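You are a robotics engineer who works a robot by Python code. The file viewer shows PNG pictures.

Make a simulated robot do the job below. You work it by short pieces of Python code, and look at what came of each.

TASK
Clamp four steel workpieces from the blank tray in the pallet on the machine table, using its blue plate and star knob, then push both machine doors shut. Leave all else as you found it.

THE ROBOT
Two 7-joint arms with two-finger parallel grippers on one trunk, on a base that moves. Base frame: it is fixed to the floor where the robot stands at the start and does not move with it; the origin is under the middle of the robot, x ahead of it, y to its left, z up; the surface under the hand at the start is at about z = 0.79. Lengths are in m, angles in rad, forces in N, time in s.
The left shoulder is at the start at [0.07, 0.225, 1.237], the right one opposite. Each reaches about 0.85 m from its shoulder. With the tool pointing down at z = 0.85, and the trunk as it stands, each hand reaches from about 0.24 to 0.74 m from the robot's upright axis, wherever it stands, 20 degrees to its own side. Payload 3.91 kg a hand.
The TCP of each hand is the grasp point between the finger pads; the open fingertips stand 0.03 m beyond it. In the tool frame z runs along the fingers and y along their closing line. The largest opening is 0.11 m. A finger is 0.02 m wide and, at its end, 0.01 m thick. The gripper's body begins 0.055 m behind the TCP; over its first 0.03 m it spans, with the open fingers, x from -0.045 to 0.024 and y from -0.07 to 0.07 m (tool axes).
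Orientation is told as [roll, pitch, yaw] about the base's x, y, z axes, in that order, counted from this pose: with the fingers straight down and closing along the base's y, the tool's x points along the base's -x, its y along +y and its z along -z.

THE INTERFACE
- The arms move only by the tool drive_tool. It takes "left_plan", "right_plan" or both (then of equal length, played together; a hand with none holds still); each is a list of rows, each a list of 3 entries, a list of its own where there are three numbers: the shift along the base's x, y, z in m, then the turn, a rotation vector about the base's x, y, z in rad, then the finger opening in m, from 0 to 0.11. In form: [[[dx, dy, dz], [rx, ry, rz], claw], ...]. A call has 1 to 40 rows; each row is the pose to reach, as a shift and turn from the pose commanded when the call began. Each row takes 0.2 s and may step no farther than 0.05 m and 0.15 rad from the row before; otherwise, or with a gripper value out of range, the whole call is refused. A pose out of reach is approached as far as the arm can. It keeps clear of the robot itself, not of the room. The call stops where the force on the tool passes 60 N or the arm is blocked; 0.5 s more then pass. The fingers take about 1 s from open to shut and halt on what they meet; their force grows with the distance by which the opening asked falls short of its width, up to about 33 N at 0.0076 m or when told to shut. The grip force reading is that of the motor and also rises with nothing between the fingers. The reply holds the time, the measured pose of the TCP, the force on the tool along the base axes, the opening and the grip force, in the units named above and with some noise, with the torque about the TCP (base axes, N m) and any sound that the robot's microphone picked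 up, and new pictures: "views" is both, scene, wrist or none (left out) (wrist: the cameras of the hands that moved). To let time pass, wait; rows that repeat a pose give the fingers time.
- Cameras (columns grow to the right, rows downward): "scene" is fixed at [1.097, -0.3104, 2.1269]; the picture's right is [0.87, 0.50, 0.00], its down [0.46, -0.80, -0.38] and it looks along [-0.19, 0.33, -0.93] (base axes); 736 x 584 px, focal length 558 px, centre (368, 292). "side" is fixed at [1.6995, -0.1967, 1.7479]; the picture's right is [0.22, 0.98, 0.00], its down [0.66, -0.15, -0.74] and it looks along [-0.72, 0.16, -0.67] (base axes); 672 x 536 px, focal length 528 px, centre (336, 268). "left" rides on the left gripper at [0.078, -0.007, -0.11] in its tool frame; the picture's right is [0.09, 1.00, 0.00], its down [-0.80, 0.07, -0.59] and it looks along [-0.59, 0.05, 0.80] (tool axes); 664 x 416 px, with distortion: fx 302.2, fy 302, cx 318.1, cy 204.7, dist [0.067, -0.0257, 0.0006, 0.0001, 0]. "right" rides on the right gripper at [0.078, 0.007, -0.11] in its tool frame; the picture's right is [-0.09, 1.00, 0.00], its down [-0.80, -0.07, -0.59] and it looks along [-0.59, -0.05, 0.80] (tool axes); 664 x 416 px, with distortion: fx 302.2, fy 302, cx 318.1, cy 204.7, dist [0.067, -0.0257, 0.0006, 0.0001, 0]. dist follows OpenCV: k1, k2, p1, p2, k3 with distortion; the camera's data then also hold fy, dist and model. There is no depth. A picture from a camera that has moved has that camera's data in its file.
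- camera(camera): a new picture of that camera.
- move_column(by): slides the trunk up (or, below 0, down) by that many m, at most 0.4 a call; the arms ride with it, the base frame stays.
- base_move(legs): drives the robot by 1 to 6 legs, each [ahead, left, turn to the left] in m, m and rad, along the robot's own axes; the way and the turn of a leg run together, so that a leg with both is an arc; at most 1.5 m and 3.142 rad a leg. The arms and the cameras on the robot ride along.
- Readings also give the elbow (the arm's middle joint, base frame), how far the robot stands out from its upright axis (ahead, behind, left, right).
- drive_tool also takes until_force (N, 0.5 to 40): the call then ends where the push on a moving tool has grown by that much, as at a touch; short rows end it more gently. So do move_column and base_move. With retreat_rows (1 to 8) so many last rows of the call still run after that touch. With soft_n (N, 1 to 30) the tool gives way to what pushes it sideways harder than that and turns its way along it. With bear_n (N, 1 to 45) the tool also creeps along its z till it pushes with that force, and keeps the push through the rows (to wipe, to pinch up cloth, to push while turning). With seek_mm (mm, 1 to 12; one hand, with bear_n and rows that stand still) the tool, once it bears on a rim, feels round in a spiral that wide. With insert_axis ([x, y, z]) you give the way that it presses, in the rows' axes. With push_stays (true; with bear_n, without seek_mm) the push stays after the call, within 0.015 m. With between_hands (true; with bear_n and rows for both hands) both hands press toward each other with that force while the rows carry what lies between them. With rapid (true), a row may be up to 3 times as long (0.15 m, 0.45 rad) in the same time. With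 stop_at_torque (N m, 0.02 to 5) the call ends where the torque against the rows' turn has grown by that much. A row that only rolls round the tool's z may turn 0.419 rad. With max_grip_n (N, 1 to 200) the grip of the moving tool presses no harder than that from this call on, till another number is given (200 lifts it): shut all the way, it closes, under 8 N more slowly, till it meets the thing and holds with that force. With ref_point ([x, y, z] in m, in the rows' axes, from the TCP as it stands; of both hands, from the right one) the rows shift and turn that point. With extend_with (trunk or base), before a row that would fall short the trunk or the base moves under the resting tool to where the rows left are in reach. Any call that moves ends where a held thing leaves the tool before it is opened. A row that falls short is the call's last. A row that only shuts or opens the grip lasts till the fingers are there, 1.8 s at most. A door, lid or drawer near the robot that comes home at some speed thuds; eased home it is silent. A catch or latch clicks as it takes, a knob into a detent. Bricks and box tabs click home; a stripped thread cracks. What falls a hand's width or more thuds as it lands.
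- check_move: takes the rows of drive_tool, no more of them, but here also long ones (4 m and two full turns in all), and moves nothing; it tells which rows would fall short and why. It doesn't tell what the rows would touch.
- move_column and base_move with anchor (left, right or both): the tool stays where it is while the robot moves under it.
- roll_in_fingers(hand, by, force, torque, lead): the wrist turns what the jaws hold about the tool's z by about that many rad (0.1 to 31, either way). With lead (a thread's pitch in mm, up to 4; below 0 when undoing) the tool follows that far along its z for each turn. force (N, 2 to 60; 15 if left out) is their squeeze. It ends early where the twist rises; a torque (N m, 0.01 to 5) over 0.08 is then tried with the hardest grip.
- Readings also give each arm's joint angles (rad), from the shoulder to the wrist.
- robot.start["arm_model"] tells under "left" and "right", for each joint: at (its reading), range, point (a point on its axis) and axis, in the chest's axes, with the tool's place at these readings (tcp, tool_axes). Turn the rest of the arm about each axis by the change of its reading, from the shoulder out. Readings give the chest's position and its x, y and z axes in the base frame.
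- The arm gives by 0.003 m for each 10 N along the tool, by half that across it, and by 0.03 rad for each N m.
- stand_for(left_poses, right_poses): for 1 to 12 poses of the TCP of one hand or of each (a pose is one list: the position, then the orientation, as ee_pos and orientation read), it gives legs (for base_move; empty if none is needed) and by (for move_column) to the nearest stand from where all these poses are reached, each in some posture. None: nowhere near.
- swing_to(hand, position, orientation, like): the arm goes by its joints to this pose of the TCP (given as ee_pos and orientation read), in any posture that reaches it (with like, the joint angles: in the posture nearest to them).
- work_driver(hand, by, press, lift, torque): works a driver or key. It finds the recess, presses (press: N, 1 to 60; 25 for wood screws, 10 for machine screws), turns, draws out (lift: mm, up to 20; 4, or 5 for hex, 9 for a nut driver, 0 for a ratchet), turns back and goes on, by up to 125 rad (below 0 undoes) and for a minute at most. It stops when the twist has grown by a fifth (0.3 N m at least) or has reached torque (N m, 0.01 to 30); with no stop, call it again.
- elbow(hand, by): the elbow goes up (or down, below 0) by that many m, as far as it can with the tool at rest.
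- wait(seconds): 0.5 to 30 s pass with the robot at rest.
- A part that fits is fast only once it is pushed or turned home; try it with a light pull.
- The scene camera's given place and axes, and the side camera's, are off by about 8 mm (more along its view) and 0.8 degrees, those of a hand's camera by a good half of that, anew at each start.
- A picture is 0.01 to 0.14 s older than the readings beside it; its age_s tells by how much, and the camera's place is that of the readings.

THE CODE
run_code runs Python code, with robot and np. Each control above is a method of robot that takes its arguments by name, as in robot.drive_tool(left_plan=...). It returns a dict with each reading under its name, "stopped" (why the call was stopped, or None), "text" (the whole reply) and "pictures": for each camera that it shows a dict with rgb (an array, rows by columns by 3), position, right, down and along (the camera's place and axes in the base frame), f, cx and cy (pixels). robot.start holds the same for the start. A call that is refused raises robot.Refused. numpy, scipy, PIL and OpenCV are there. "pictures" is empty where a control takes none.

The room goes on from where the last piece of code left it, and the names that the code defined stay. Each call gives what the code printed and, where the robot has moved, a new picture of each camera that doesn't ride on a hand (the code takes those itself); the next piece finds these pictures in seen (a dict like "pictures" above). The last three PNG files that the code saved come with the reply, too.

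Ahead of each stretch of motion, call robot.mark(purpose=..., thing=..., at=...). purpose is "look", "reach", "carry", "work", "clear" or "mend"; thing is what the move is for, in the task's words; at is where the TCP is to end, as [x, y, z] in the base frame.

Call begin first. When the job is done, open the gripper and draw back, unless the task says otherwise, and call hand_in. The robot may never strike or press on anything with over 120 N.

Request:
begin()

```text
The code runs in /workdir/runs/start0.
time_s: 0.0
left_ee_pos: [0.4834, 0.1661, 1.2895]
left_orientation: [0.0, 0.0, 0.0]
left_force: [0.3, 0.3, -0.4]
left_moment: [-0.01, 0.05, 0.0]
left_width: 0.1102
left_grasp_force: 0.1
left_joint angles: [2.751, 0.218, -2.452, 1.433, -1.463, 1.159, 2.295]
left_elbow: [0.196, 0.2766, 1.5051]
right_ee_pos: [0.4055, -0.1811, 1.2312]
right_orientation: [0.001, 0.001, 0.0]
right_force: [-0.1, 0.1, 0.1]
right_moment: [-0.01, 0.0, 0.0]
right_width: 0.1103
right_grasp_force: 0.0
right_joint angles: [-0.372, 2.553, 0.935, 1.915, -1.449, 0.922, 2.628]
right_elbow: [0.1742, -0.3782, 1.4744]
trunk travel left (down, up): [-0.732, 0.208]
robot x, y, heading: [0.0009, 0.0013, -0.009]
stands out: [0.536, 0.265, 0.353, 0.455]
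chest position: [0.0054, -0.0001, 1.2358]
chest axes: [[1.0, 0.0, -0.0035], [0.0, 1.0, 0.0004], [0.0035, -0.0004, 1.0]]
at 0 s; pictures: scene, side
```

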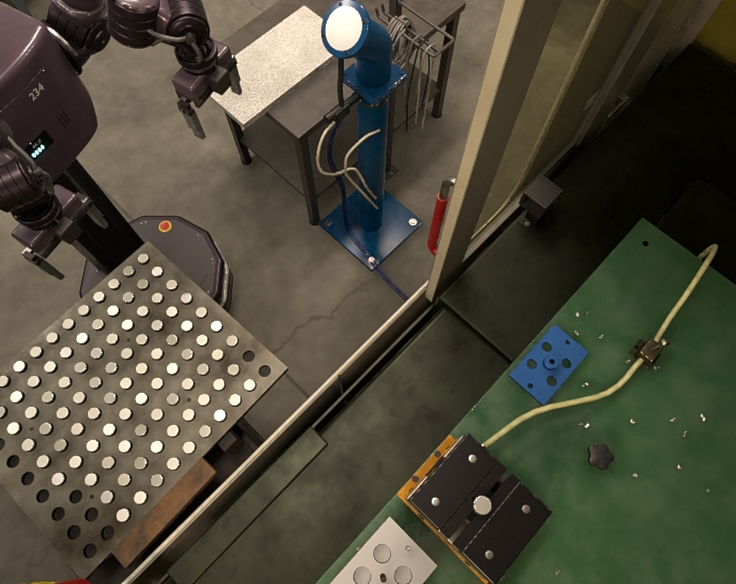

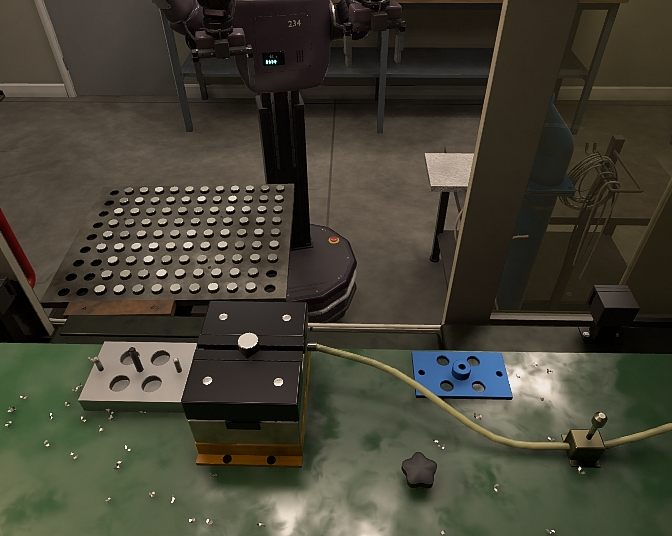

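```python
import numpy as np, cv2, json
from PIL import Image
S=robot.start
print(S.keys())
print(S['text'][:300])
print(json.dumps(S['arm_model'],default=lambda o:np.array(o).tolist()))
P=S['pictures']
for k,v in P.items(): print(k,{a:(b if a!='rgb' else b.shape) for a,b in v.items()})
def crop(pic,box,scale,name,gamma=1.0):
    im=pic['rgb'] if isinstance(pic,dict) else pic
    x0,y0,x1,y1=box
    c=im[y0:y1,x0:x1]
    if gamma!=1: c=(255*(c/255.)**gamma).astype(np.uint8)
    c=cv2.resize(c,None,fx=scale,fy=scale,interpolation=cv2.INTER_CUBIC)
    Image.fromarray(c).save(name)
crop(P['scene'],(0,0,736,584),2,'a.png',0.7)
crop(P['side'],(0,0,672,536),2,'b.png',0.7)
L=robot.camera(camera='left');R=robot.camera(camera='right')
Image.fromarray(np.vstack([L['pictures']['left']['rgb'],R['pictures']['right']['rgb']])).save('c.png')
print({a:(b if a!='rgb' else b.shape) for a,b in L['pictures']['left'].items()})
```

```text
dict_keys(['stopped', 'text', 'time_s', 'left_ee_pos', 'left_orientation', 'left_force', 'left_moment', 'left_width', 'left_grasp_force', 'left_joint angles', 'left_elbow', 'right_ee_pos', 'right_orientation', 'right_force', 'right_moment', 'right_width', 'right_grasp_force', 'right_joint angles', 'right_elbow', 'trunk travel left (down, up)', 'robot x, y, heading', 'stands out', 'chest position', 'chest axes', 'pictures', 'arm_model'])
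time_s: 0.0
left_ee_pos: [0.4834, 0.1661, 1.2895]
left_orientation: [0.0, 0.0, 0.0]
left_force: [0.3, 0.3, -0.4]
left_moment: [-0.01, 0.05, 0.0]
left_width: 0.1102
left_grasp_force: 0.1
left_joint angles: [2.751, 0.218, -2.452, 1.433, -1.463, 1.159, 2.295]
left_elbow: [0.196, 0.2766, 1.5051]
right_e
{"left": {"at": [2.75064, 0.21747, -2.45254, 1.43239, -1.46241, 1.15925, 2.29581], "range": [[-1.15192, 2.96706], [-0.40143, 2.56563], [-2.56563, 2.56563], [0.03491, 2.51327], [-1.46608, 1.46608], [-2.00713, 2.00713], [-3.00197, 3.00197]], "point": [[0.0656, 0.1554, 0.0004], [0.0656, 0.2254, 0.0003], [0.0988, 0.2449, 0.0817], [0.1916, 0.2778, 0.2683], [0.4277, 0.117, 0.2758], [0.4735, 0.1685, 0.246], [0.4738, 0.1685, 0.191]], "axis": [[0.0, -1.0, 0.0004], [-0.9259, 0.0001, 0.3778], [-0.3689, -0.216, -0.904], [0.5258, 0.7535, -0.3947], [-0.2597, -0.2996, -0.918], [-0.7483, 0.6633, -0.0048], [-0.0062, 0.0003, 1.0]], "slides": [false, false, false, false, false, false, false], "tcp": [0.4746, 0.1684, 0.056], "tool_axes": [[-1.0, 0.0002, -0.0062], [0.0002, 1.0, -0.0003], [0.0062, -0.0003, -1.0]]}, "right": {"at": [-0.37088, 2.55377, 0.93462, 1.9141, -1.44845, 0.92118, 2.62864], "range": [[-1.15192, 2.96706], [-0.40143, 2.56563], [-2.56563, 2.56563], [0.03491, 2.51327], [-1.46608, 1.46608], [-2.00713, 2.00713], [-3.00197, 3.00197]], "point": [[0.0656, -0.1546, 0.0005], [0.0656, -0.2246, 0.0005], [0.0925, -0.2744, 0.0704], [0.1696, -0.3775, 0.2376], [0.3432, -0.1506, 0.2335], [0.3955, -0.1799, 0.1884], [0.3958, -0.1799, 0.1334]], "axis": [[0.0, -1.0, 0.0004], [-0.9333, 0.0001, 0.3592], [0.2989, -0.5543, 0.7768], [-0.6324, 0.4946, 0.5962], [0.522, -0.2966, 0.7997], [0.4909, 0.8712, 0.0027], [0.0062, -0.0004, -1.0]], "slides": [false, false, false, false, false, false, false], "tcp":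 [0.3967, -0.18, -0.0016], "tool_axes": [[-1.0, 0.0001, -0.0062], [0.0001, 1.0, -0.0004], [0.0062, -0.0004, -1.0]]}}
scene {'position': array([ 1.097 , -0.3104,  2.1269]), 'right': array([0.8656, 0.5008, 0.    ]), 'down': array([ 0.4635, -0.8011, -0.3787]), 'along': array([-0.1897,  0.3278, -0.9255]), 'f': 558.3, 'cx': 368.0, 'cy': 292.0, 'age_s': 0.026, 'rgb': (584, 736, 3)}
right {'position': array([ 0.3274, -0.1731,  1.3431]), 'right': array([8.680e-02, 9.962e-01, 3.000e-04]), 'down': array([ 0.8014, -0.07  ,  0.5941]), 'along': array([ 0.5919, -0.0514, -0.8044]), 'f': 302.2, 'cx': 318.1, 'cy': 204.7, 'fy': 302.0, 'dist': array([ 0.067 , -0.0257,  0.0006,  0.0001,  0.    ]), 'model': 'radial', 'age_s': 0.04, 'rgb': (416, 664, 3)}
left {'position': array([0.4073, 0.1607, 1.3979]), 'right': array([-8.830e-02,  9.961e-01,  3.000e-04]), 'down': array([0.8015, 0.0708, 0.5938]), 'along': array([ 0.5915,  0.0526, -0.8046]), 'f': 302.2, 'cx': 318.1, 'cy': 204.7, 'fy': 302.0, 'dist': array([ 0.067 , -0.0257,  0.0006,  0.0001,  0.    ]), 'model': 'radial', 'age_s': 0.027, 'rgb': (416, 664, 3)}
side {'position': array([ 1.6995, -0.1967,  1.7479]), 'right': array([0.2177, 0.976 , 0.    ]), 'down': array([ 0.6556, -0.1462, -0.7408]), 'along': array([-0.723 ,  0.1613, -0.6717]), 'f': 527.8, 'cx': 336.0, 'cy': 268.0, 'age_s': 0.036, 'rgb': (536, 672, 3)}
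{'position': array([0.4073, 0.1607, 1.3979]), 'right': array([-8.830e-02,  9.961e-01,  3.000e-04]), 'down': array([0.8015, 0.0708, 0.5938]), 'along': array([ 0.5915,  0.0526, -0.8046]), 'f': 302.2, 'cx': 318.1, 'cy': 204.7, 'fy': 302.0, 'dist': array([ 0.067 , -0.0257,  0.0006,  0.0001,  0.    ]), 'model': 'radial', 'age_s': 0.027, 'rgb': (416, 664, 3)}
at 0 s; pictures: a.png, b.png, c.png
```

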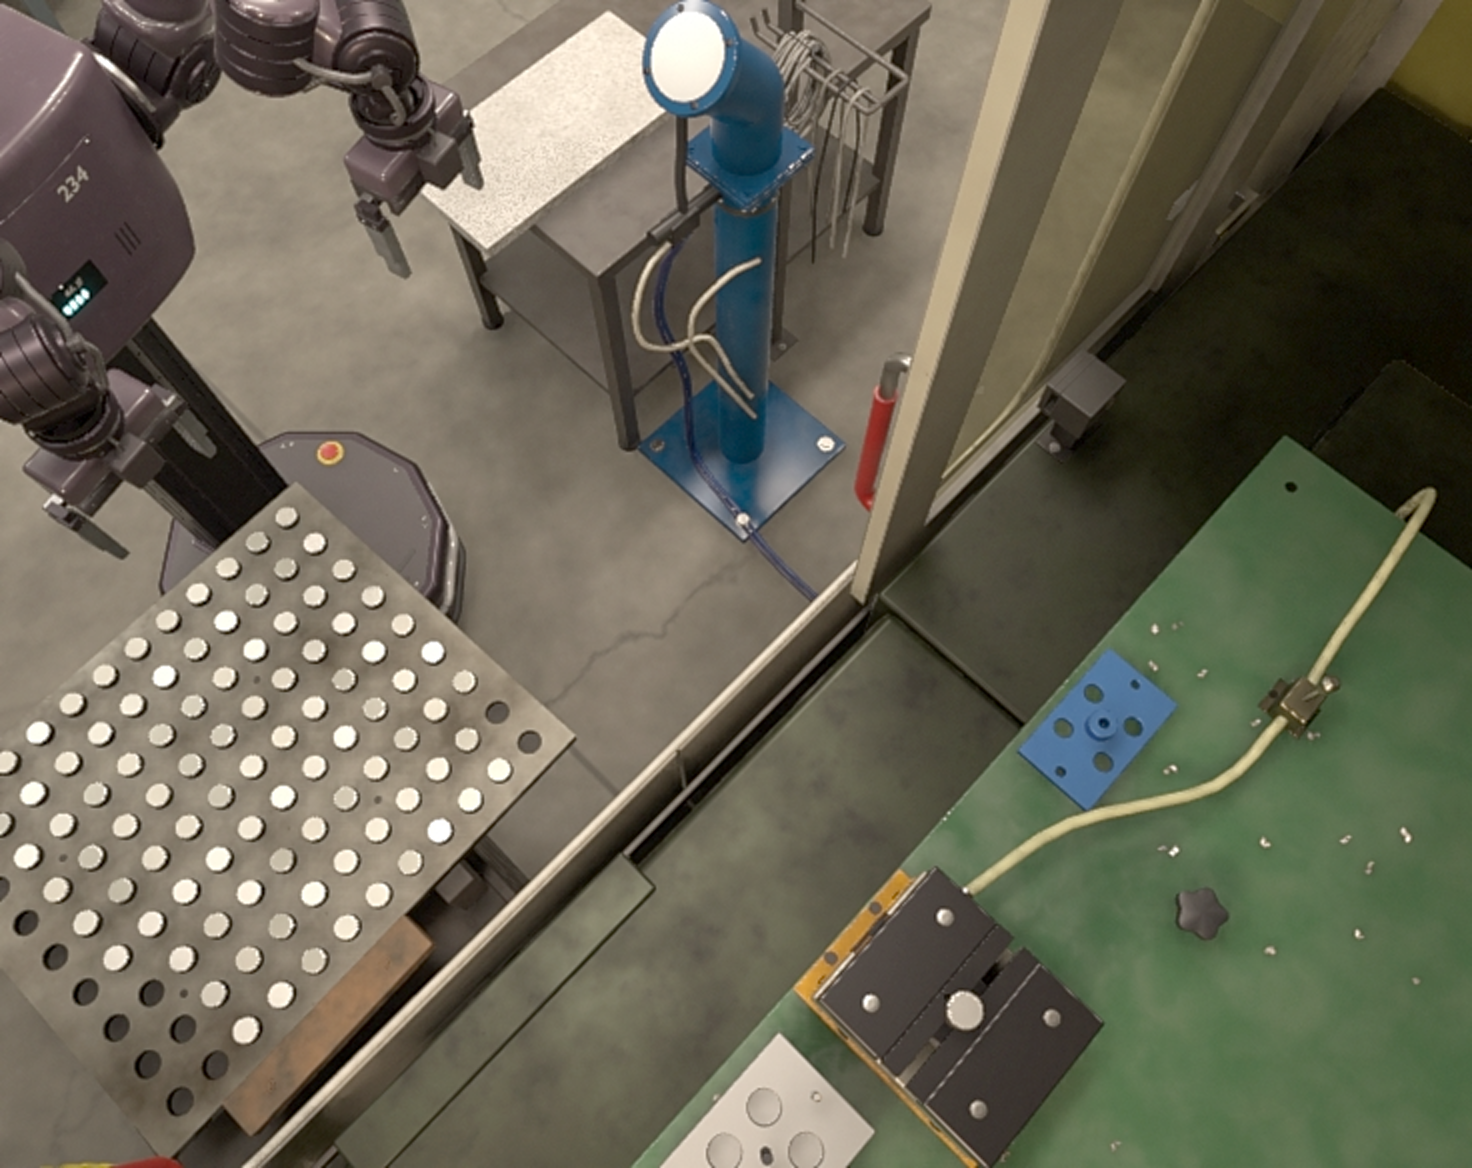

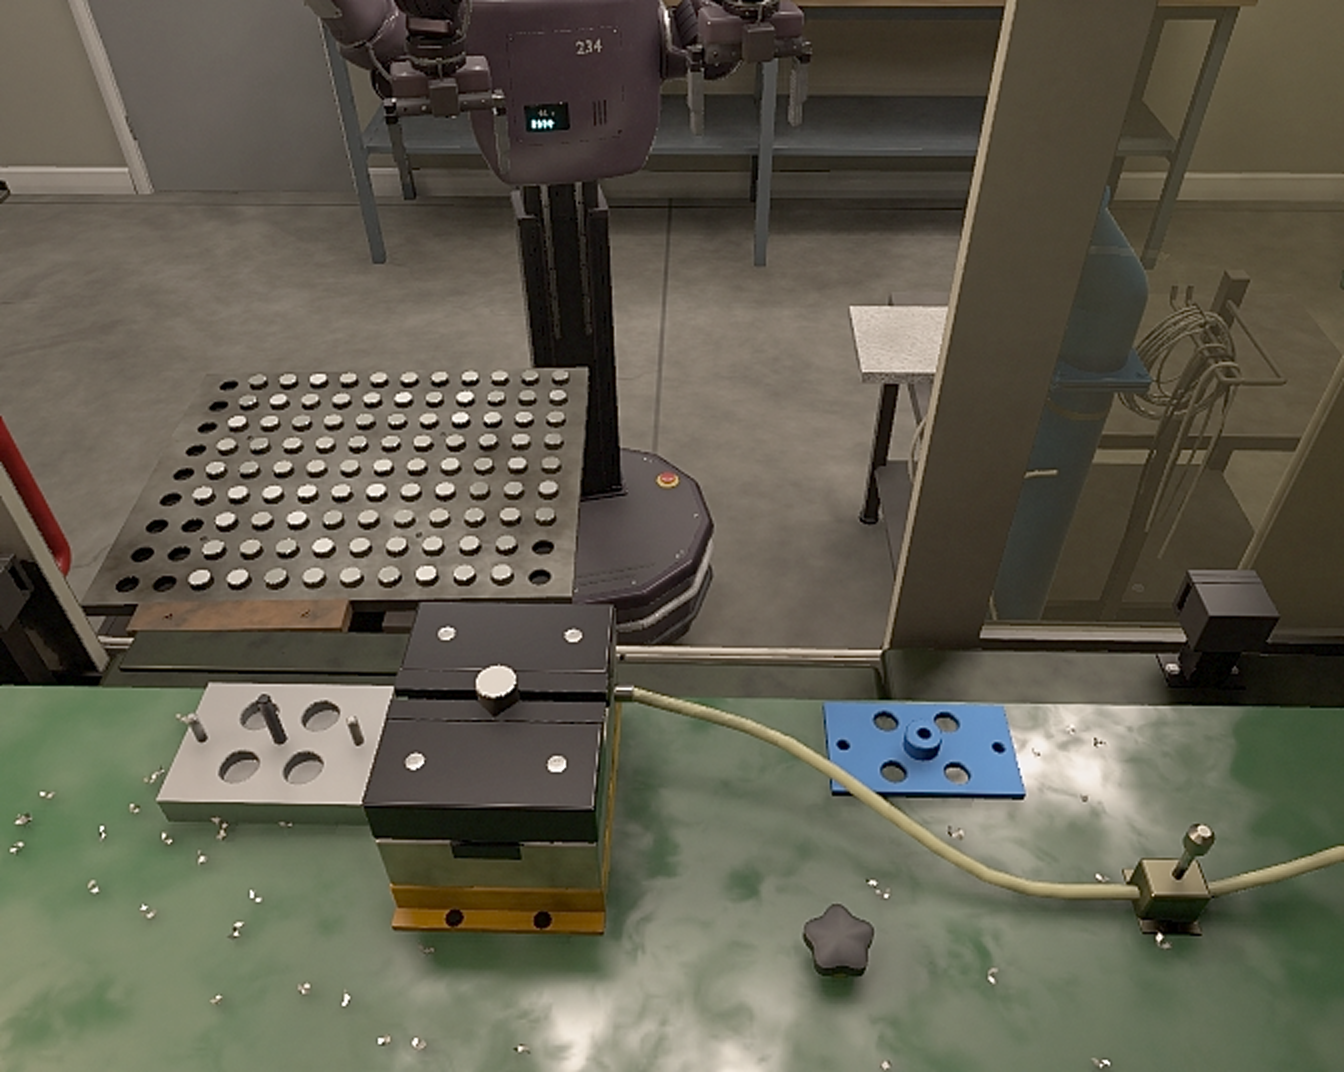

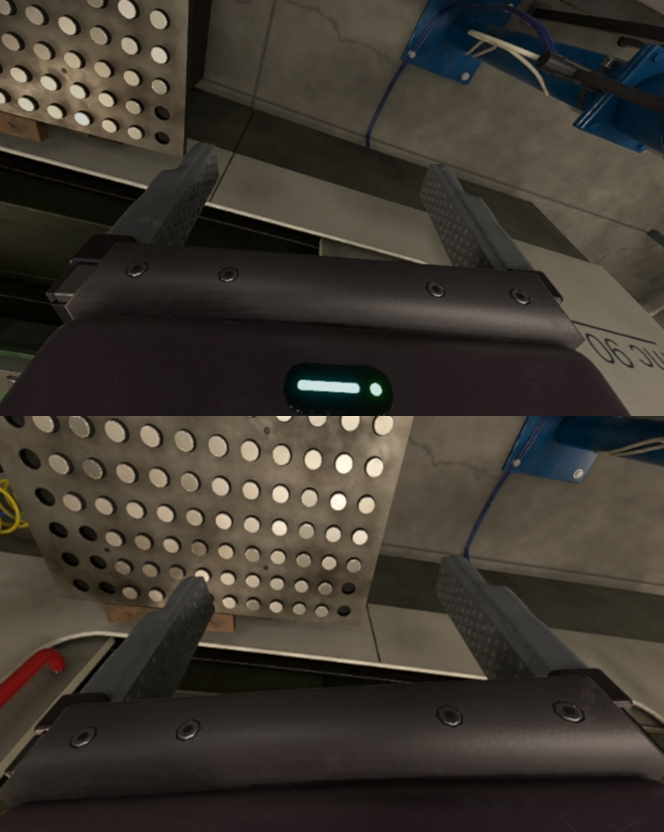

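```python
P0=dict(P)
def ray(pic,u,v):
    f=pic['f'];fy=pic.get('fy',f)
    if 'dist' in pic:
        K=np.array([[f,0,pic['cx']],[0,fy,pic['cy']],[0,0,1.]])
        x,y=cv2.undistortPoints(np.array([[[u,v]]],float),K,np.array(pic['dist'],float))[0,0]
    else: x=(u-pic['cx'])/f;y=(v-pic['cy'])/fy
    d=np.array(pic['along'])+x*np.array(pic['right'])+y*np.array(pic['down'])
    return np.array(pic['position']),d/np.linalg.norm(d)
def onz(pic,u,v,z):
    o,d=ray(pic,u,v);return o+d*(z-o[2])/d[2]
def tri(*obs):
    A=np.zeros((3,3));b=np.zeros(3);rs=[]
    for pic,u,v in obs:
        o,d=ray(pic,u,v);M=np.eye(3)-np.outer(d,d);A+=M;b+=M@o;rs.append((M,o))
    p=np.linalg.solve(A,b)
    return p,[float(np.linalg.norm(M@(p-o))) for M,o in rs]
def proj(pic,p):
    p=np.atleast_2d(np.array(p,float))
    q=p-pic['position'];z=q@pic['along'];x=q@pic['right']/z;y=q@pic['down']/z
    if 'dist' in pic:
        k1,k2,p1,p2,k3=pic['dist'];r2=x*x+y*y;s=1+k1*r2+k2*r2**2+k3*r2**3
        x,y=x*s+2*p1*x*y+p2*(r2+2*x*x),y*s+p1*(r2+2*y*y)+2*p2*x*y
    return np.squeeze(np.stack([pic['cx']+pic['f']*x,pic['cy']+pic.get('fy',pic['f'])*y],1))
def gcrop(pic,box,scale,name=None,gamma=1.0,step=10,pts=None):
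    im=pic['rgb'] if isinstance(pic,dict) else pic
    x0,y0,x1,y1=box
    c=im[y0:y1,x0:x1]
    if gamma!=1: c=(255*(c/255.)**gamma).astype(np.uint8)
    c=np.ascontiguousarray(cv2.resize(c,None,fx=scale,fy=scale,interpolation=cv2.INTER_CUBIC))
    for x in range((x0//step+1)*step,x1,step):
        X=int((x-x0+0.5)*scale);cv2.line(c,(X,0),(X,8),(255,255,0),1);cv2.putText(c,str(x),(X-12,20),0,0.4,(255,255,0),1)
    for y in range((y0//step+1)*step,y1,step):
        Y=int((y-y0+0.5)*scale);cv2.line(c,(0,Y),(8,Y),(255,255,0),1);cv2.putText(c,str(y),(10,Y+4),0,0.4,(255,255,0),1)
    if pts is not None:
        for u,v in np.array(pts).reshape(-1,2):
            cv2.circle(c,(int((u-x0+0.5)*scale),int((v-y0+0.5)*scale)),1,(255,0,0),-1)
    if name: Image.fromarray(c).save(name)
    return c
np.set_printoptions(precision=4,suppress=True,linewidth=150)
gcrop(P['side'],(60,320,220,430),8,'a.png',0.8)
gcrop(P['side'],(385,335,535,505),7,'b.png',0.8)
a=gcrop(P['scene'],(320,500,460,584),7,None,1.0);b=gcrop(P['scene'],(490,315,630,480),7,None,0.7)
Image.fromarray(np.vstack([a,b])).save('c.png')
```

```text
at 0 s; pictures: a.png, b.png, c.png
```

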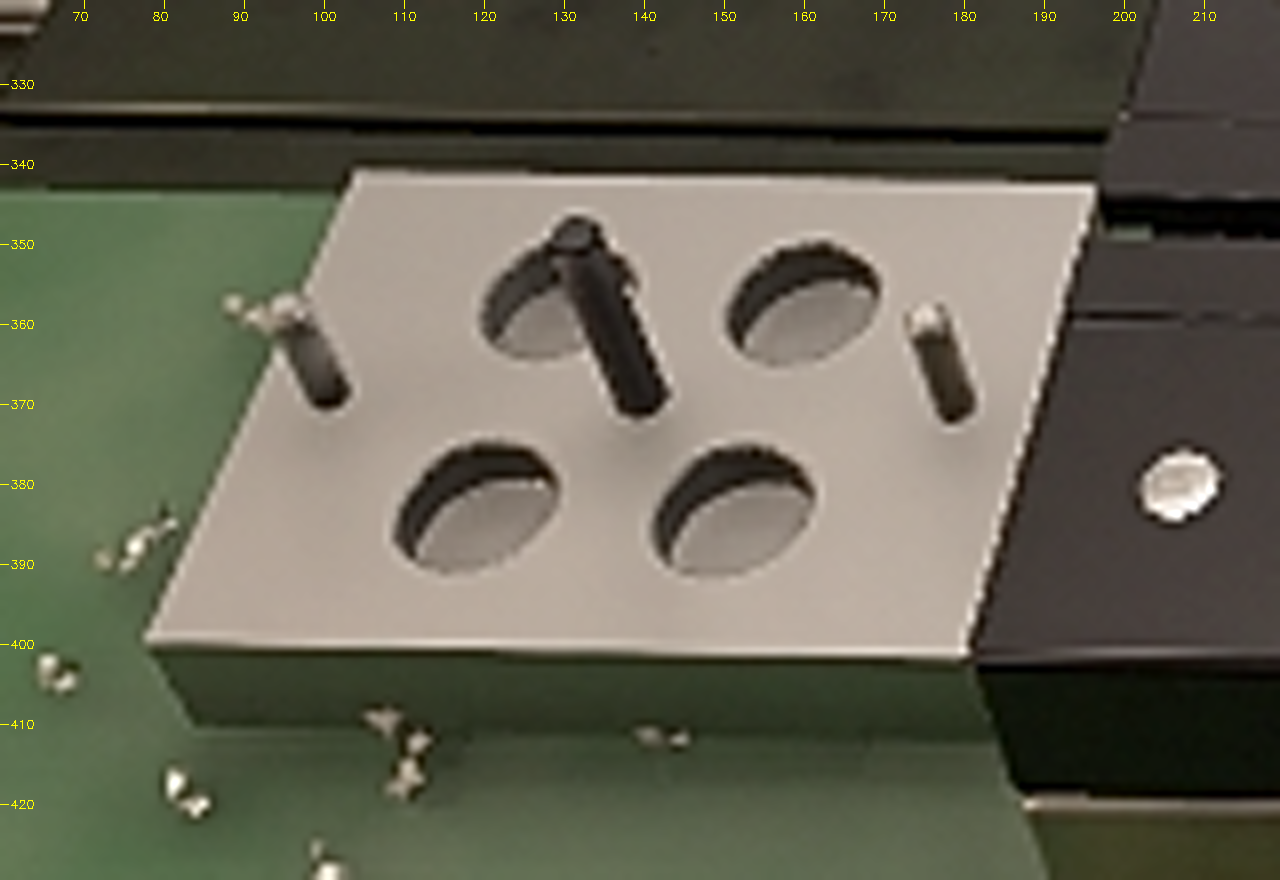

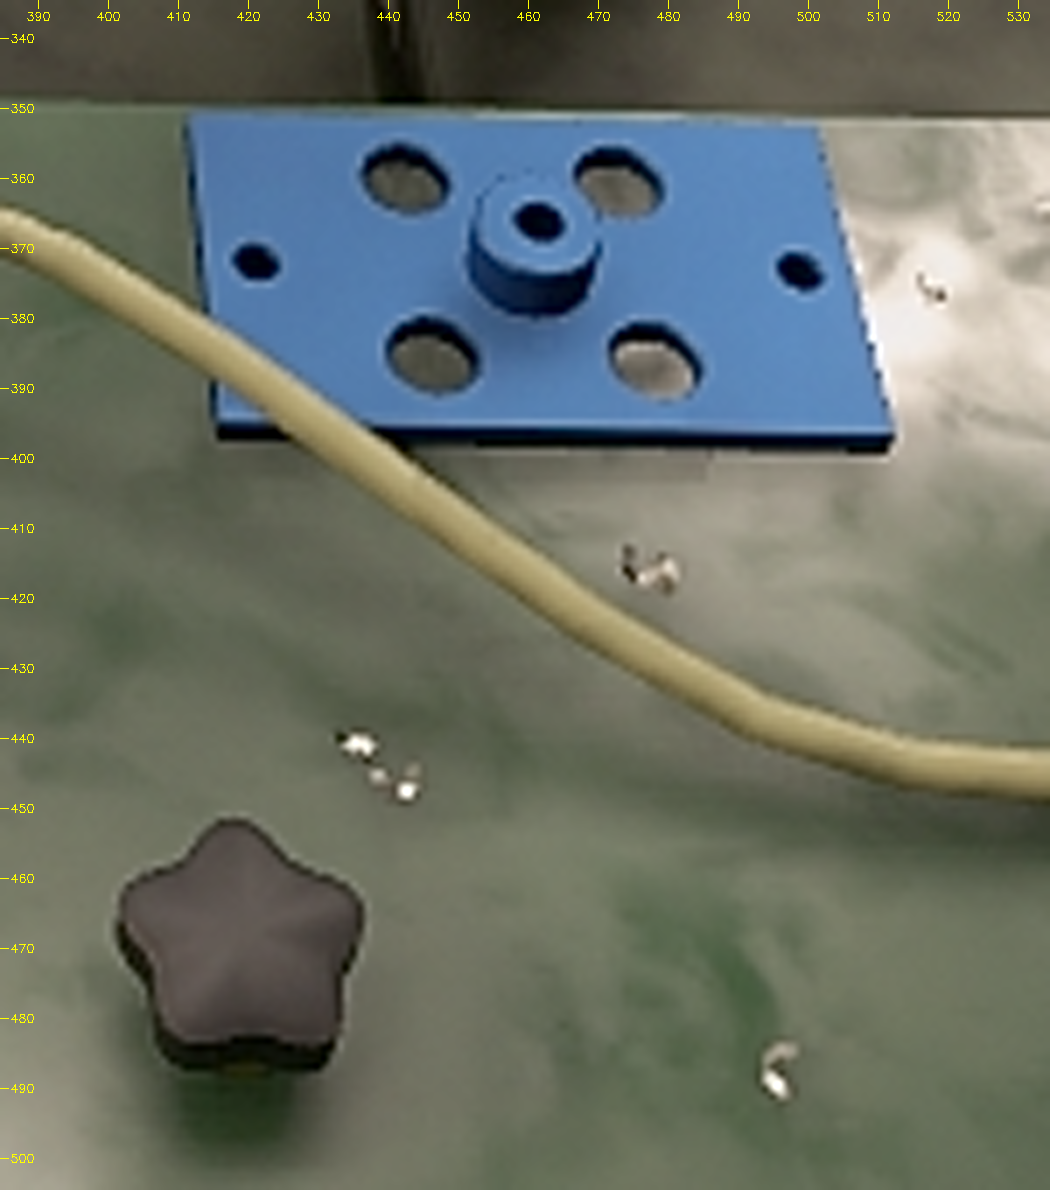

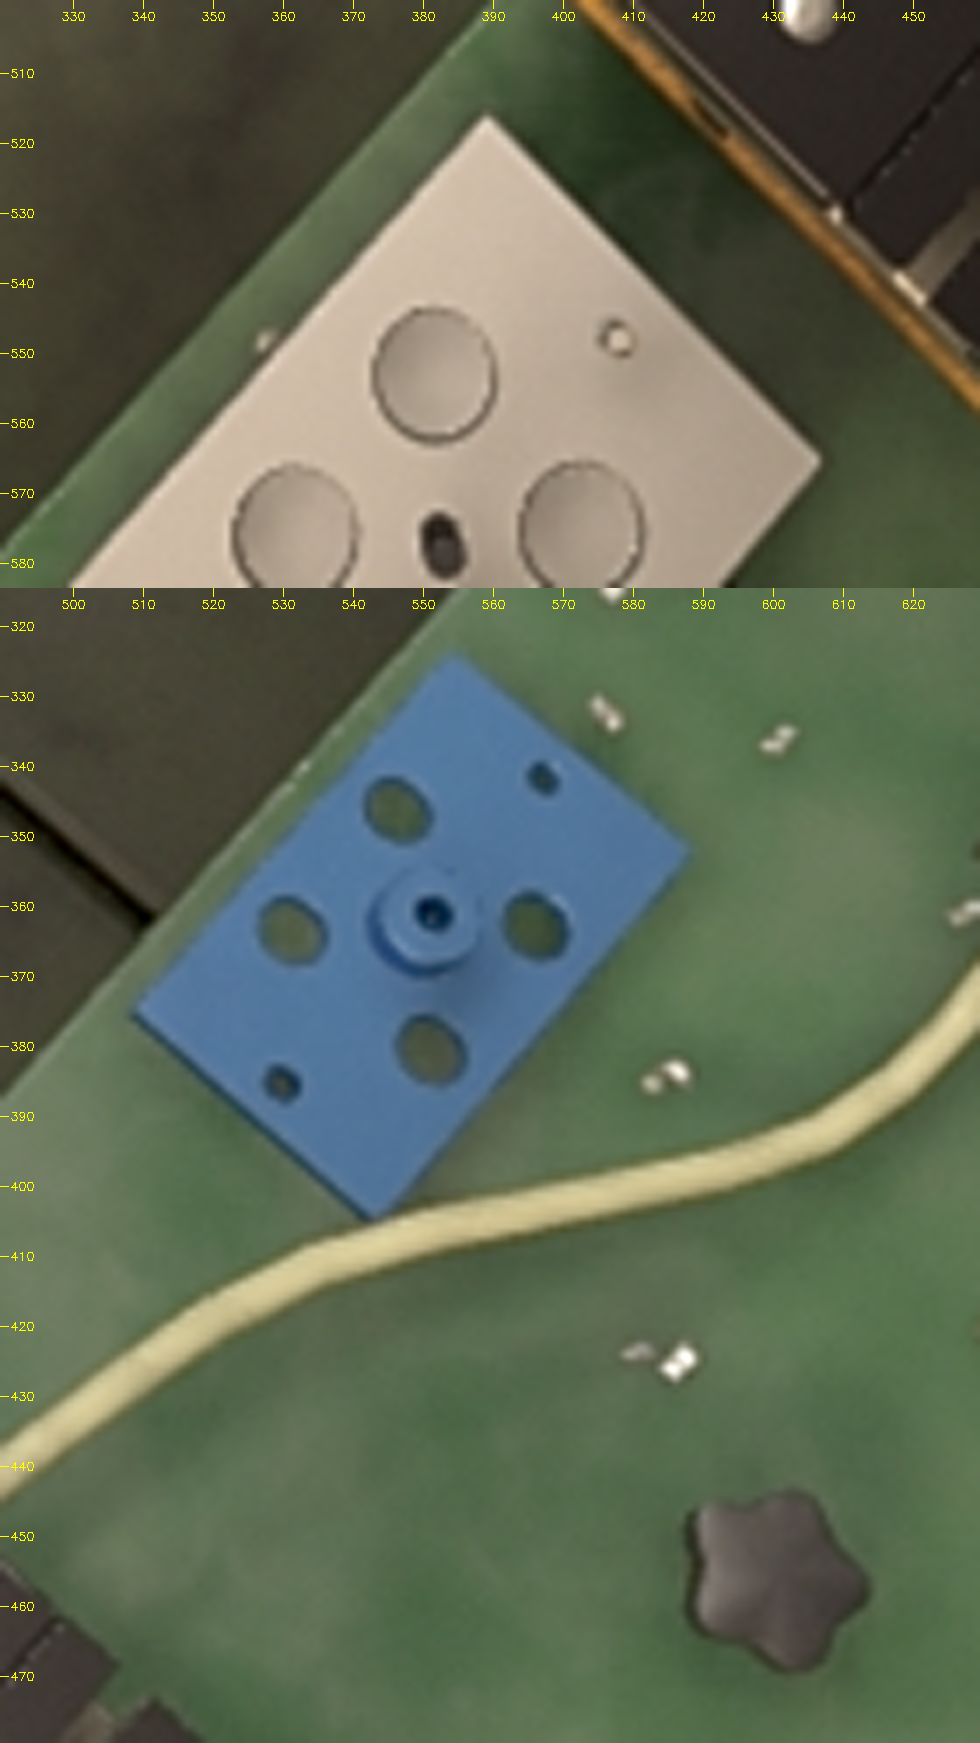

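```python
sc=P0['scene'];sd=P0['side']
pairs={
'pk_nl':((381.7,553),(160,357.5)),
'pk_nr':((361.7,576),(129.3,357)),
'pk_fl':((402.5,575.3),(151.3,383.4)),
'stud_top':((383,578.7),(131.5,349)),
'pinL_top':((408,548),(175.5,359.5)),
'pl_nl':((554.3,323.5),(501.5,352.3)),
'pl_nr':((508.5,375),(411.3,351)),
'pl_fl':((588.5,352),(512.3,396.5)),
'pl_fr':((543,404.7),(415.3,395)),
'pl_hL':((567,341.7),(498.7,373.3)),
'pl_hR':((530,385.3),(421,372)),
'boss':((551.5,361),(461.5,366.2)),
'knob':((600.5,456.3),(419,468)),
'vise_wp':((482,505.5),(247.5,341.5)),
'vise_b1':((472.5,458.5),(286.5,317.5)),
'vise_b2':((435.5,501.5),(223,316.5)),
'vise_b3':((526,509),(278.3,381.5)),
'vise_b4':((489.3,554.5),(207,380.5)),
'tray_fl':((288,369),(286,298)),
'tray_nl':((147,241.5),(293.5,183.7)),
'hole_fl':((265,370.5),(269.7,288.3)),
'hole_fr':((90,551),(63.5,291.7)),
'wp_nl':((143.3,258.3),(279.7,187.5)),
'doorL_bot':((431,301),(444,324)),
'tbl_c':((244,124.5),(431,186.5)),
'tbl_c2':((205,88),(424.5,153.5)),
'valve_ball':((665,342.5),(599.5,419)),
'hose_v':((484,446),(311,346.5)),
}
T={}
for k,(a,b) in pairs.items():
    p,r=tri((sc,*a),(sd,*b));T[k]=p;print(k,p,np.round(r,4))
gcrop(sc,(0,220,310,584),4,'a.png',0.8,20)
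gcrop(sd,(0,170,330,350),4,'b.png',0.7,20)
gcrop(P0['right'],(0,0,664,416),2,'c.png',0.7,20)
```

```text
pk_nl [ 1.1428 -0.3463  1.1002] [0.0039 0.0039]
pk_nr [ 1.1313 -0.3926  1.0999] [0.0039 0.0039]
pk_fl [ 1.1889 -0.358   1.0997] [0.0038 0.0038]
stud_top [ 1.1604 -0.3753  1.1495] [0.0038 0.0038]
pinL_top [ 1.175  -0.3176  1.1275] [0.0039 0.0039]
pl_nl [1.2348 0.182  1.0815] [0.0037 0.0037]
pl_nr [1.2002 0.0423 1.0808] [0.0038 0.0038]
pl_fl [1.3149 0.1611 1.0812] [0.0038 0.0038]
pl_fr [1.2799 0.0225 1.0796] [0.0045 0.0045]
pl_hL [1.2711 0.1601 1.0804] [0.0037 0.0037]
pl_hR [1.2436 0.0437 1.082 ] [0.0042 0.0042]
boss [1.2575 0.1017 1.0977] [0.004 0.004]
knob [ 1.4004 -0.0171  1.1021] [0.0036 0.0036]
vise_wp [ 1.2377 -0.2086  1.2134] [0.0038 0.0038]
vise_b1 [ 1.1958 -0.1515  1.2015] [0.0039 0.0039]
vise_b2 [ 1.1746 -0.2381  1.2014] [0.0038 0.0038]
vise_b3 [ 1.3004 -0.1778  1.2016] [0.0038 0.0038]
vise_b4 [ 1.2792 -0.2641  1.2011] [0.0041 0.0041]
tray_fl [ 0.7572 -0.1142  0.7962] [0.0018 0.0018]
tray_nl [ 0.2368 -0.0105  0.791 ] [0.0028 0.0028]
hole_fl [ 0.7106 -0.1475  0.7941] [0.0042 0.0042]
hole_fr [ 0.6054 -0.6683  0.7911] [0.0023 0.0023]
wp_nl [ 0.268  -0.0584  0.8038] [0.0039 0.0039]
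doorL_bot [0.9826 0.2023 0.8624] [0.008 0.008]
tbl_c [0.1492 0.517  0.6488] [0.0039 0.0039]
tbl_c2 [-0.0168  0.5474  0.692 ] [0.0059 0.0059]
valve_ball [1.4127 0.2145 1.1547] [0.0032 0.0032]
hose_v [ 1.2097 -0.1176  1.1478] [0.0075 0.0075]
at 0 s; pictures: a.png, b.png, c.png
```

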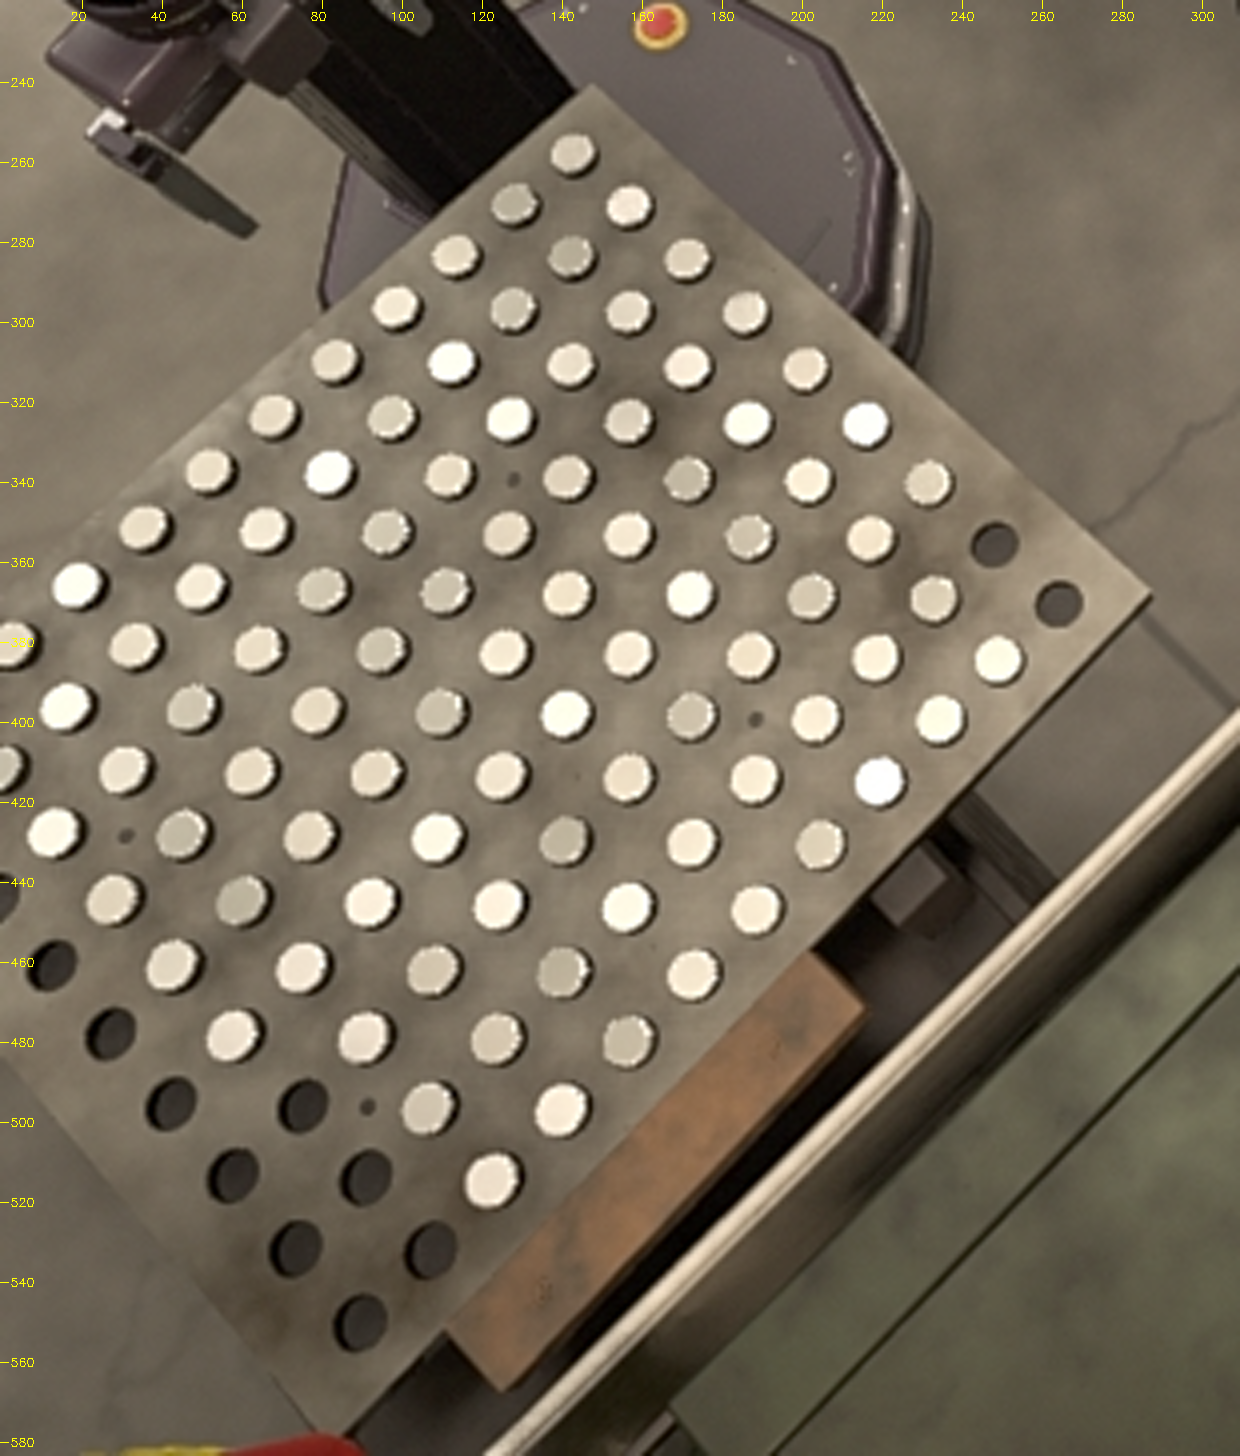

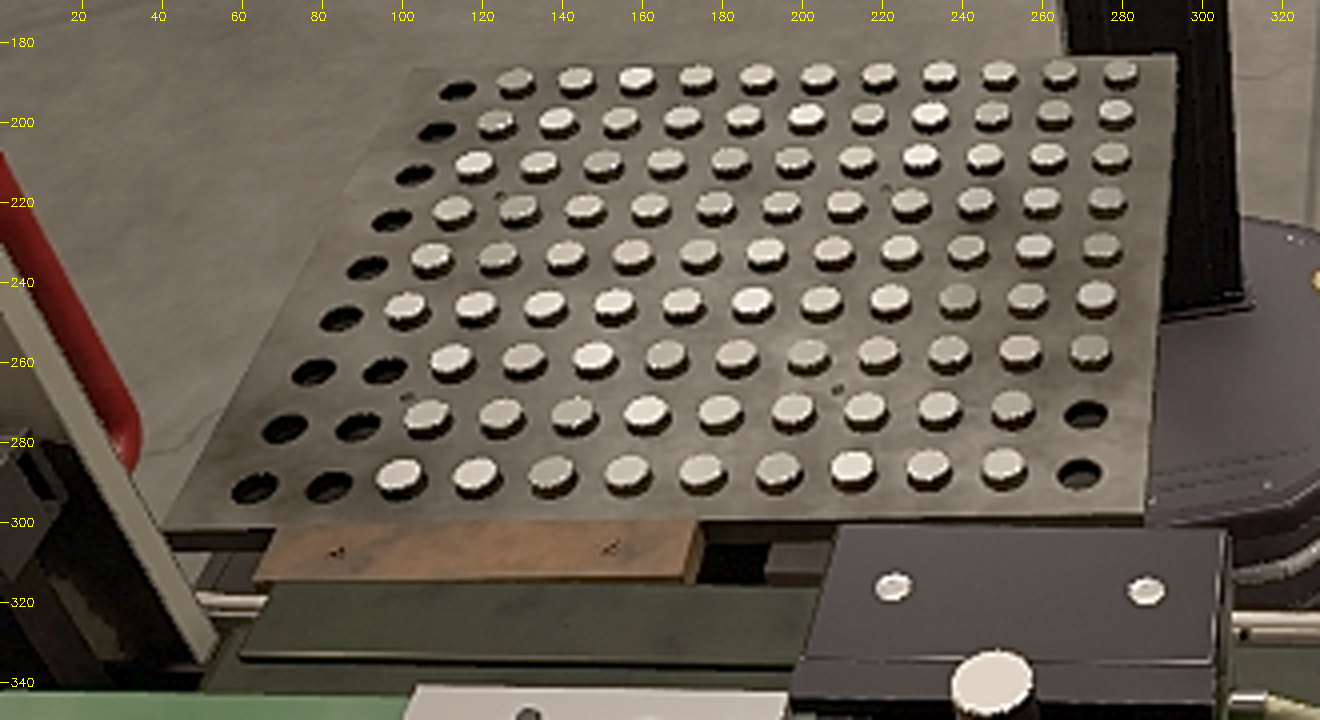

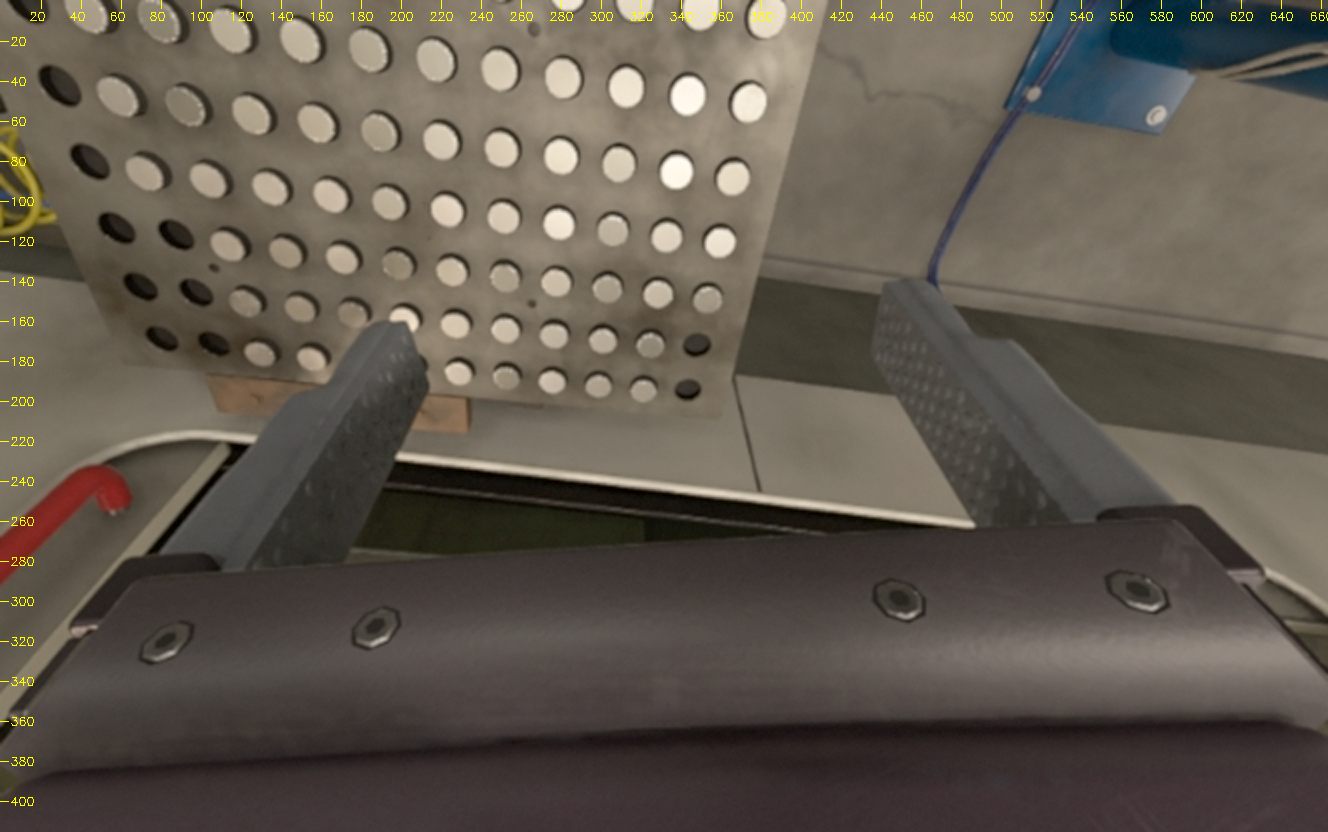

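```python
gcrop(sc,(190,0,580,330),3,'a.png',0.6,20)
gcrop(sd,(400,0,672,370),3,'b.png',0.6,20)
gcrop(P0['left'],(0,0,664,416),2,'c.png',0.55,20)
th=np.radians(-13.7)
U=np.array([np.cos(th),np.sin(th),0]);W=np.array([-np.sin(th),np.cos(th),0])
def m(p): p=np.array(p);return np.array([p@U,p@W,p[2]])
def b(u,w,z): return U*u+W*w+np.array([0,0,z])
for k,v in T.items(): print(k,m(v))
for n,uv in dict(post1=(371,270),post2=(320,224),post3=(422,222),leg1=(314,224),leg2=(246,163)).items(): print(n,m(onz(sc,*uv,0)))
```

```text
pk_nl [ 1.1923 -0.0658  1.1002]
pk_nr [ 1.1921 -0.1135  1.0999]
pk_fl [ 1.2398 -0.0662  1.0997]
stud_top [ 1.2163 -0.0898  1.1495]
pinL_top [ 1.2168 -0.0302  1.1275]
pl_nl [1.1565 0.4693 1.0815]
pl_nr [1.1561 0.3253 1.0808]
pl_fl [1.2394 0.4679 1.0812]
pl_fr [1.2381 0.325  1.0796]
pl_hL [1.197  0.4566 1.0804]
pl_hR [1.1978 0.3369 1.082 ]
boss [1.1977 0.3967 1.0977]
knob [1.3646 0.3151 1.1021]
vise_wp [1.2519 0.0905 1.2134]
vise_b1 [1.1977 0.136  1.2015]
vise_b2 [1.1976 0.0469 1.2014]
vise_b3 [1.3055 0.1353 1.2016]
vise_b4 [1.3054 0.0463 1.2011]
tray_fl [0.7627 0.0684 0.7962]
tray_nl [0.2325 0.0459 0.791 ]
hole_fl [0.7253 0.025  0.7941]
hole_fr [ 0.7464 -0.5059  0.7911]
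wp_nl [0.2742 0.0067 0.8038]
doorL_bot [0.9067 0.4293 0.8624]
tbl_c [0.0225 0.5376 0.6488]
tbl_c2 [-0.146   0.5279  0.692 ]
valve_ball [1.3217 0.5429 1.1547]
hose_v [1.2031 0.1723 1.1478]
post1 [0.4776 0.6674 0.    ]
post2 [0.167 0.673 0.   ]
post3 [0.4796 0.986  0.    ]
leg1 [0.1482 0.655  0.    ]
leg2 [-0.3015  0.661   0.    ]
at 0 s; pictures: a.png, b.png, c.png
```

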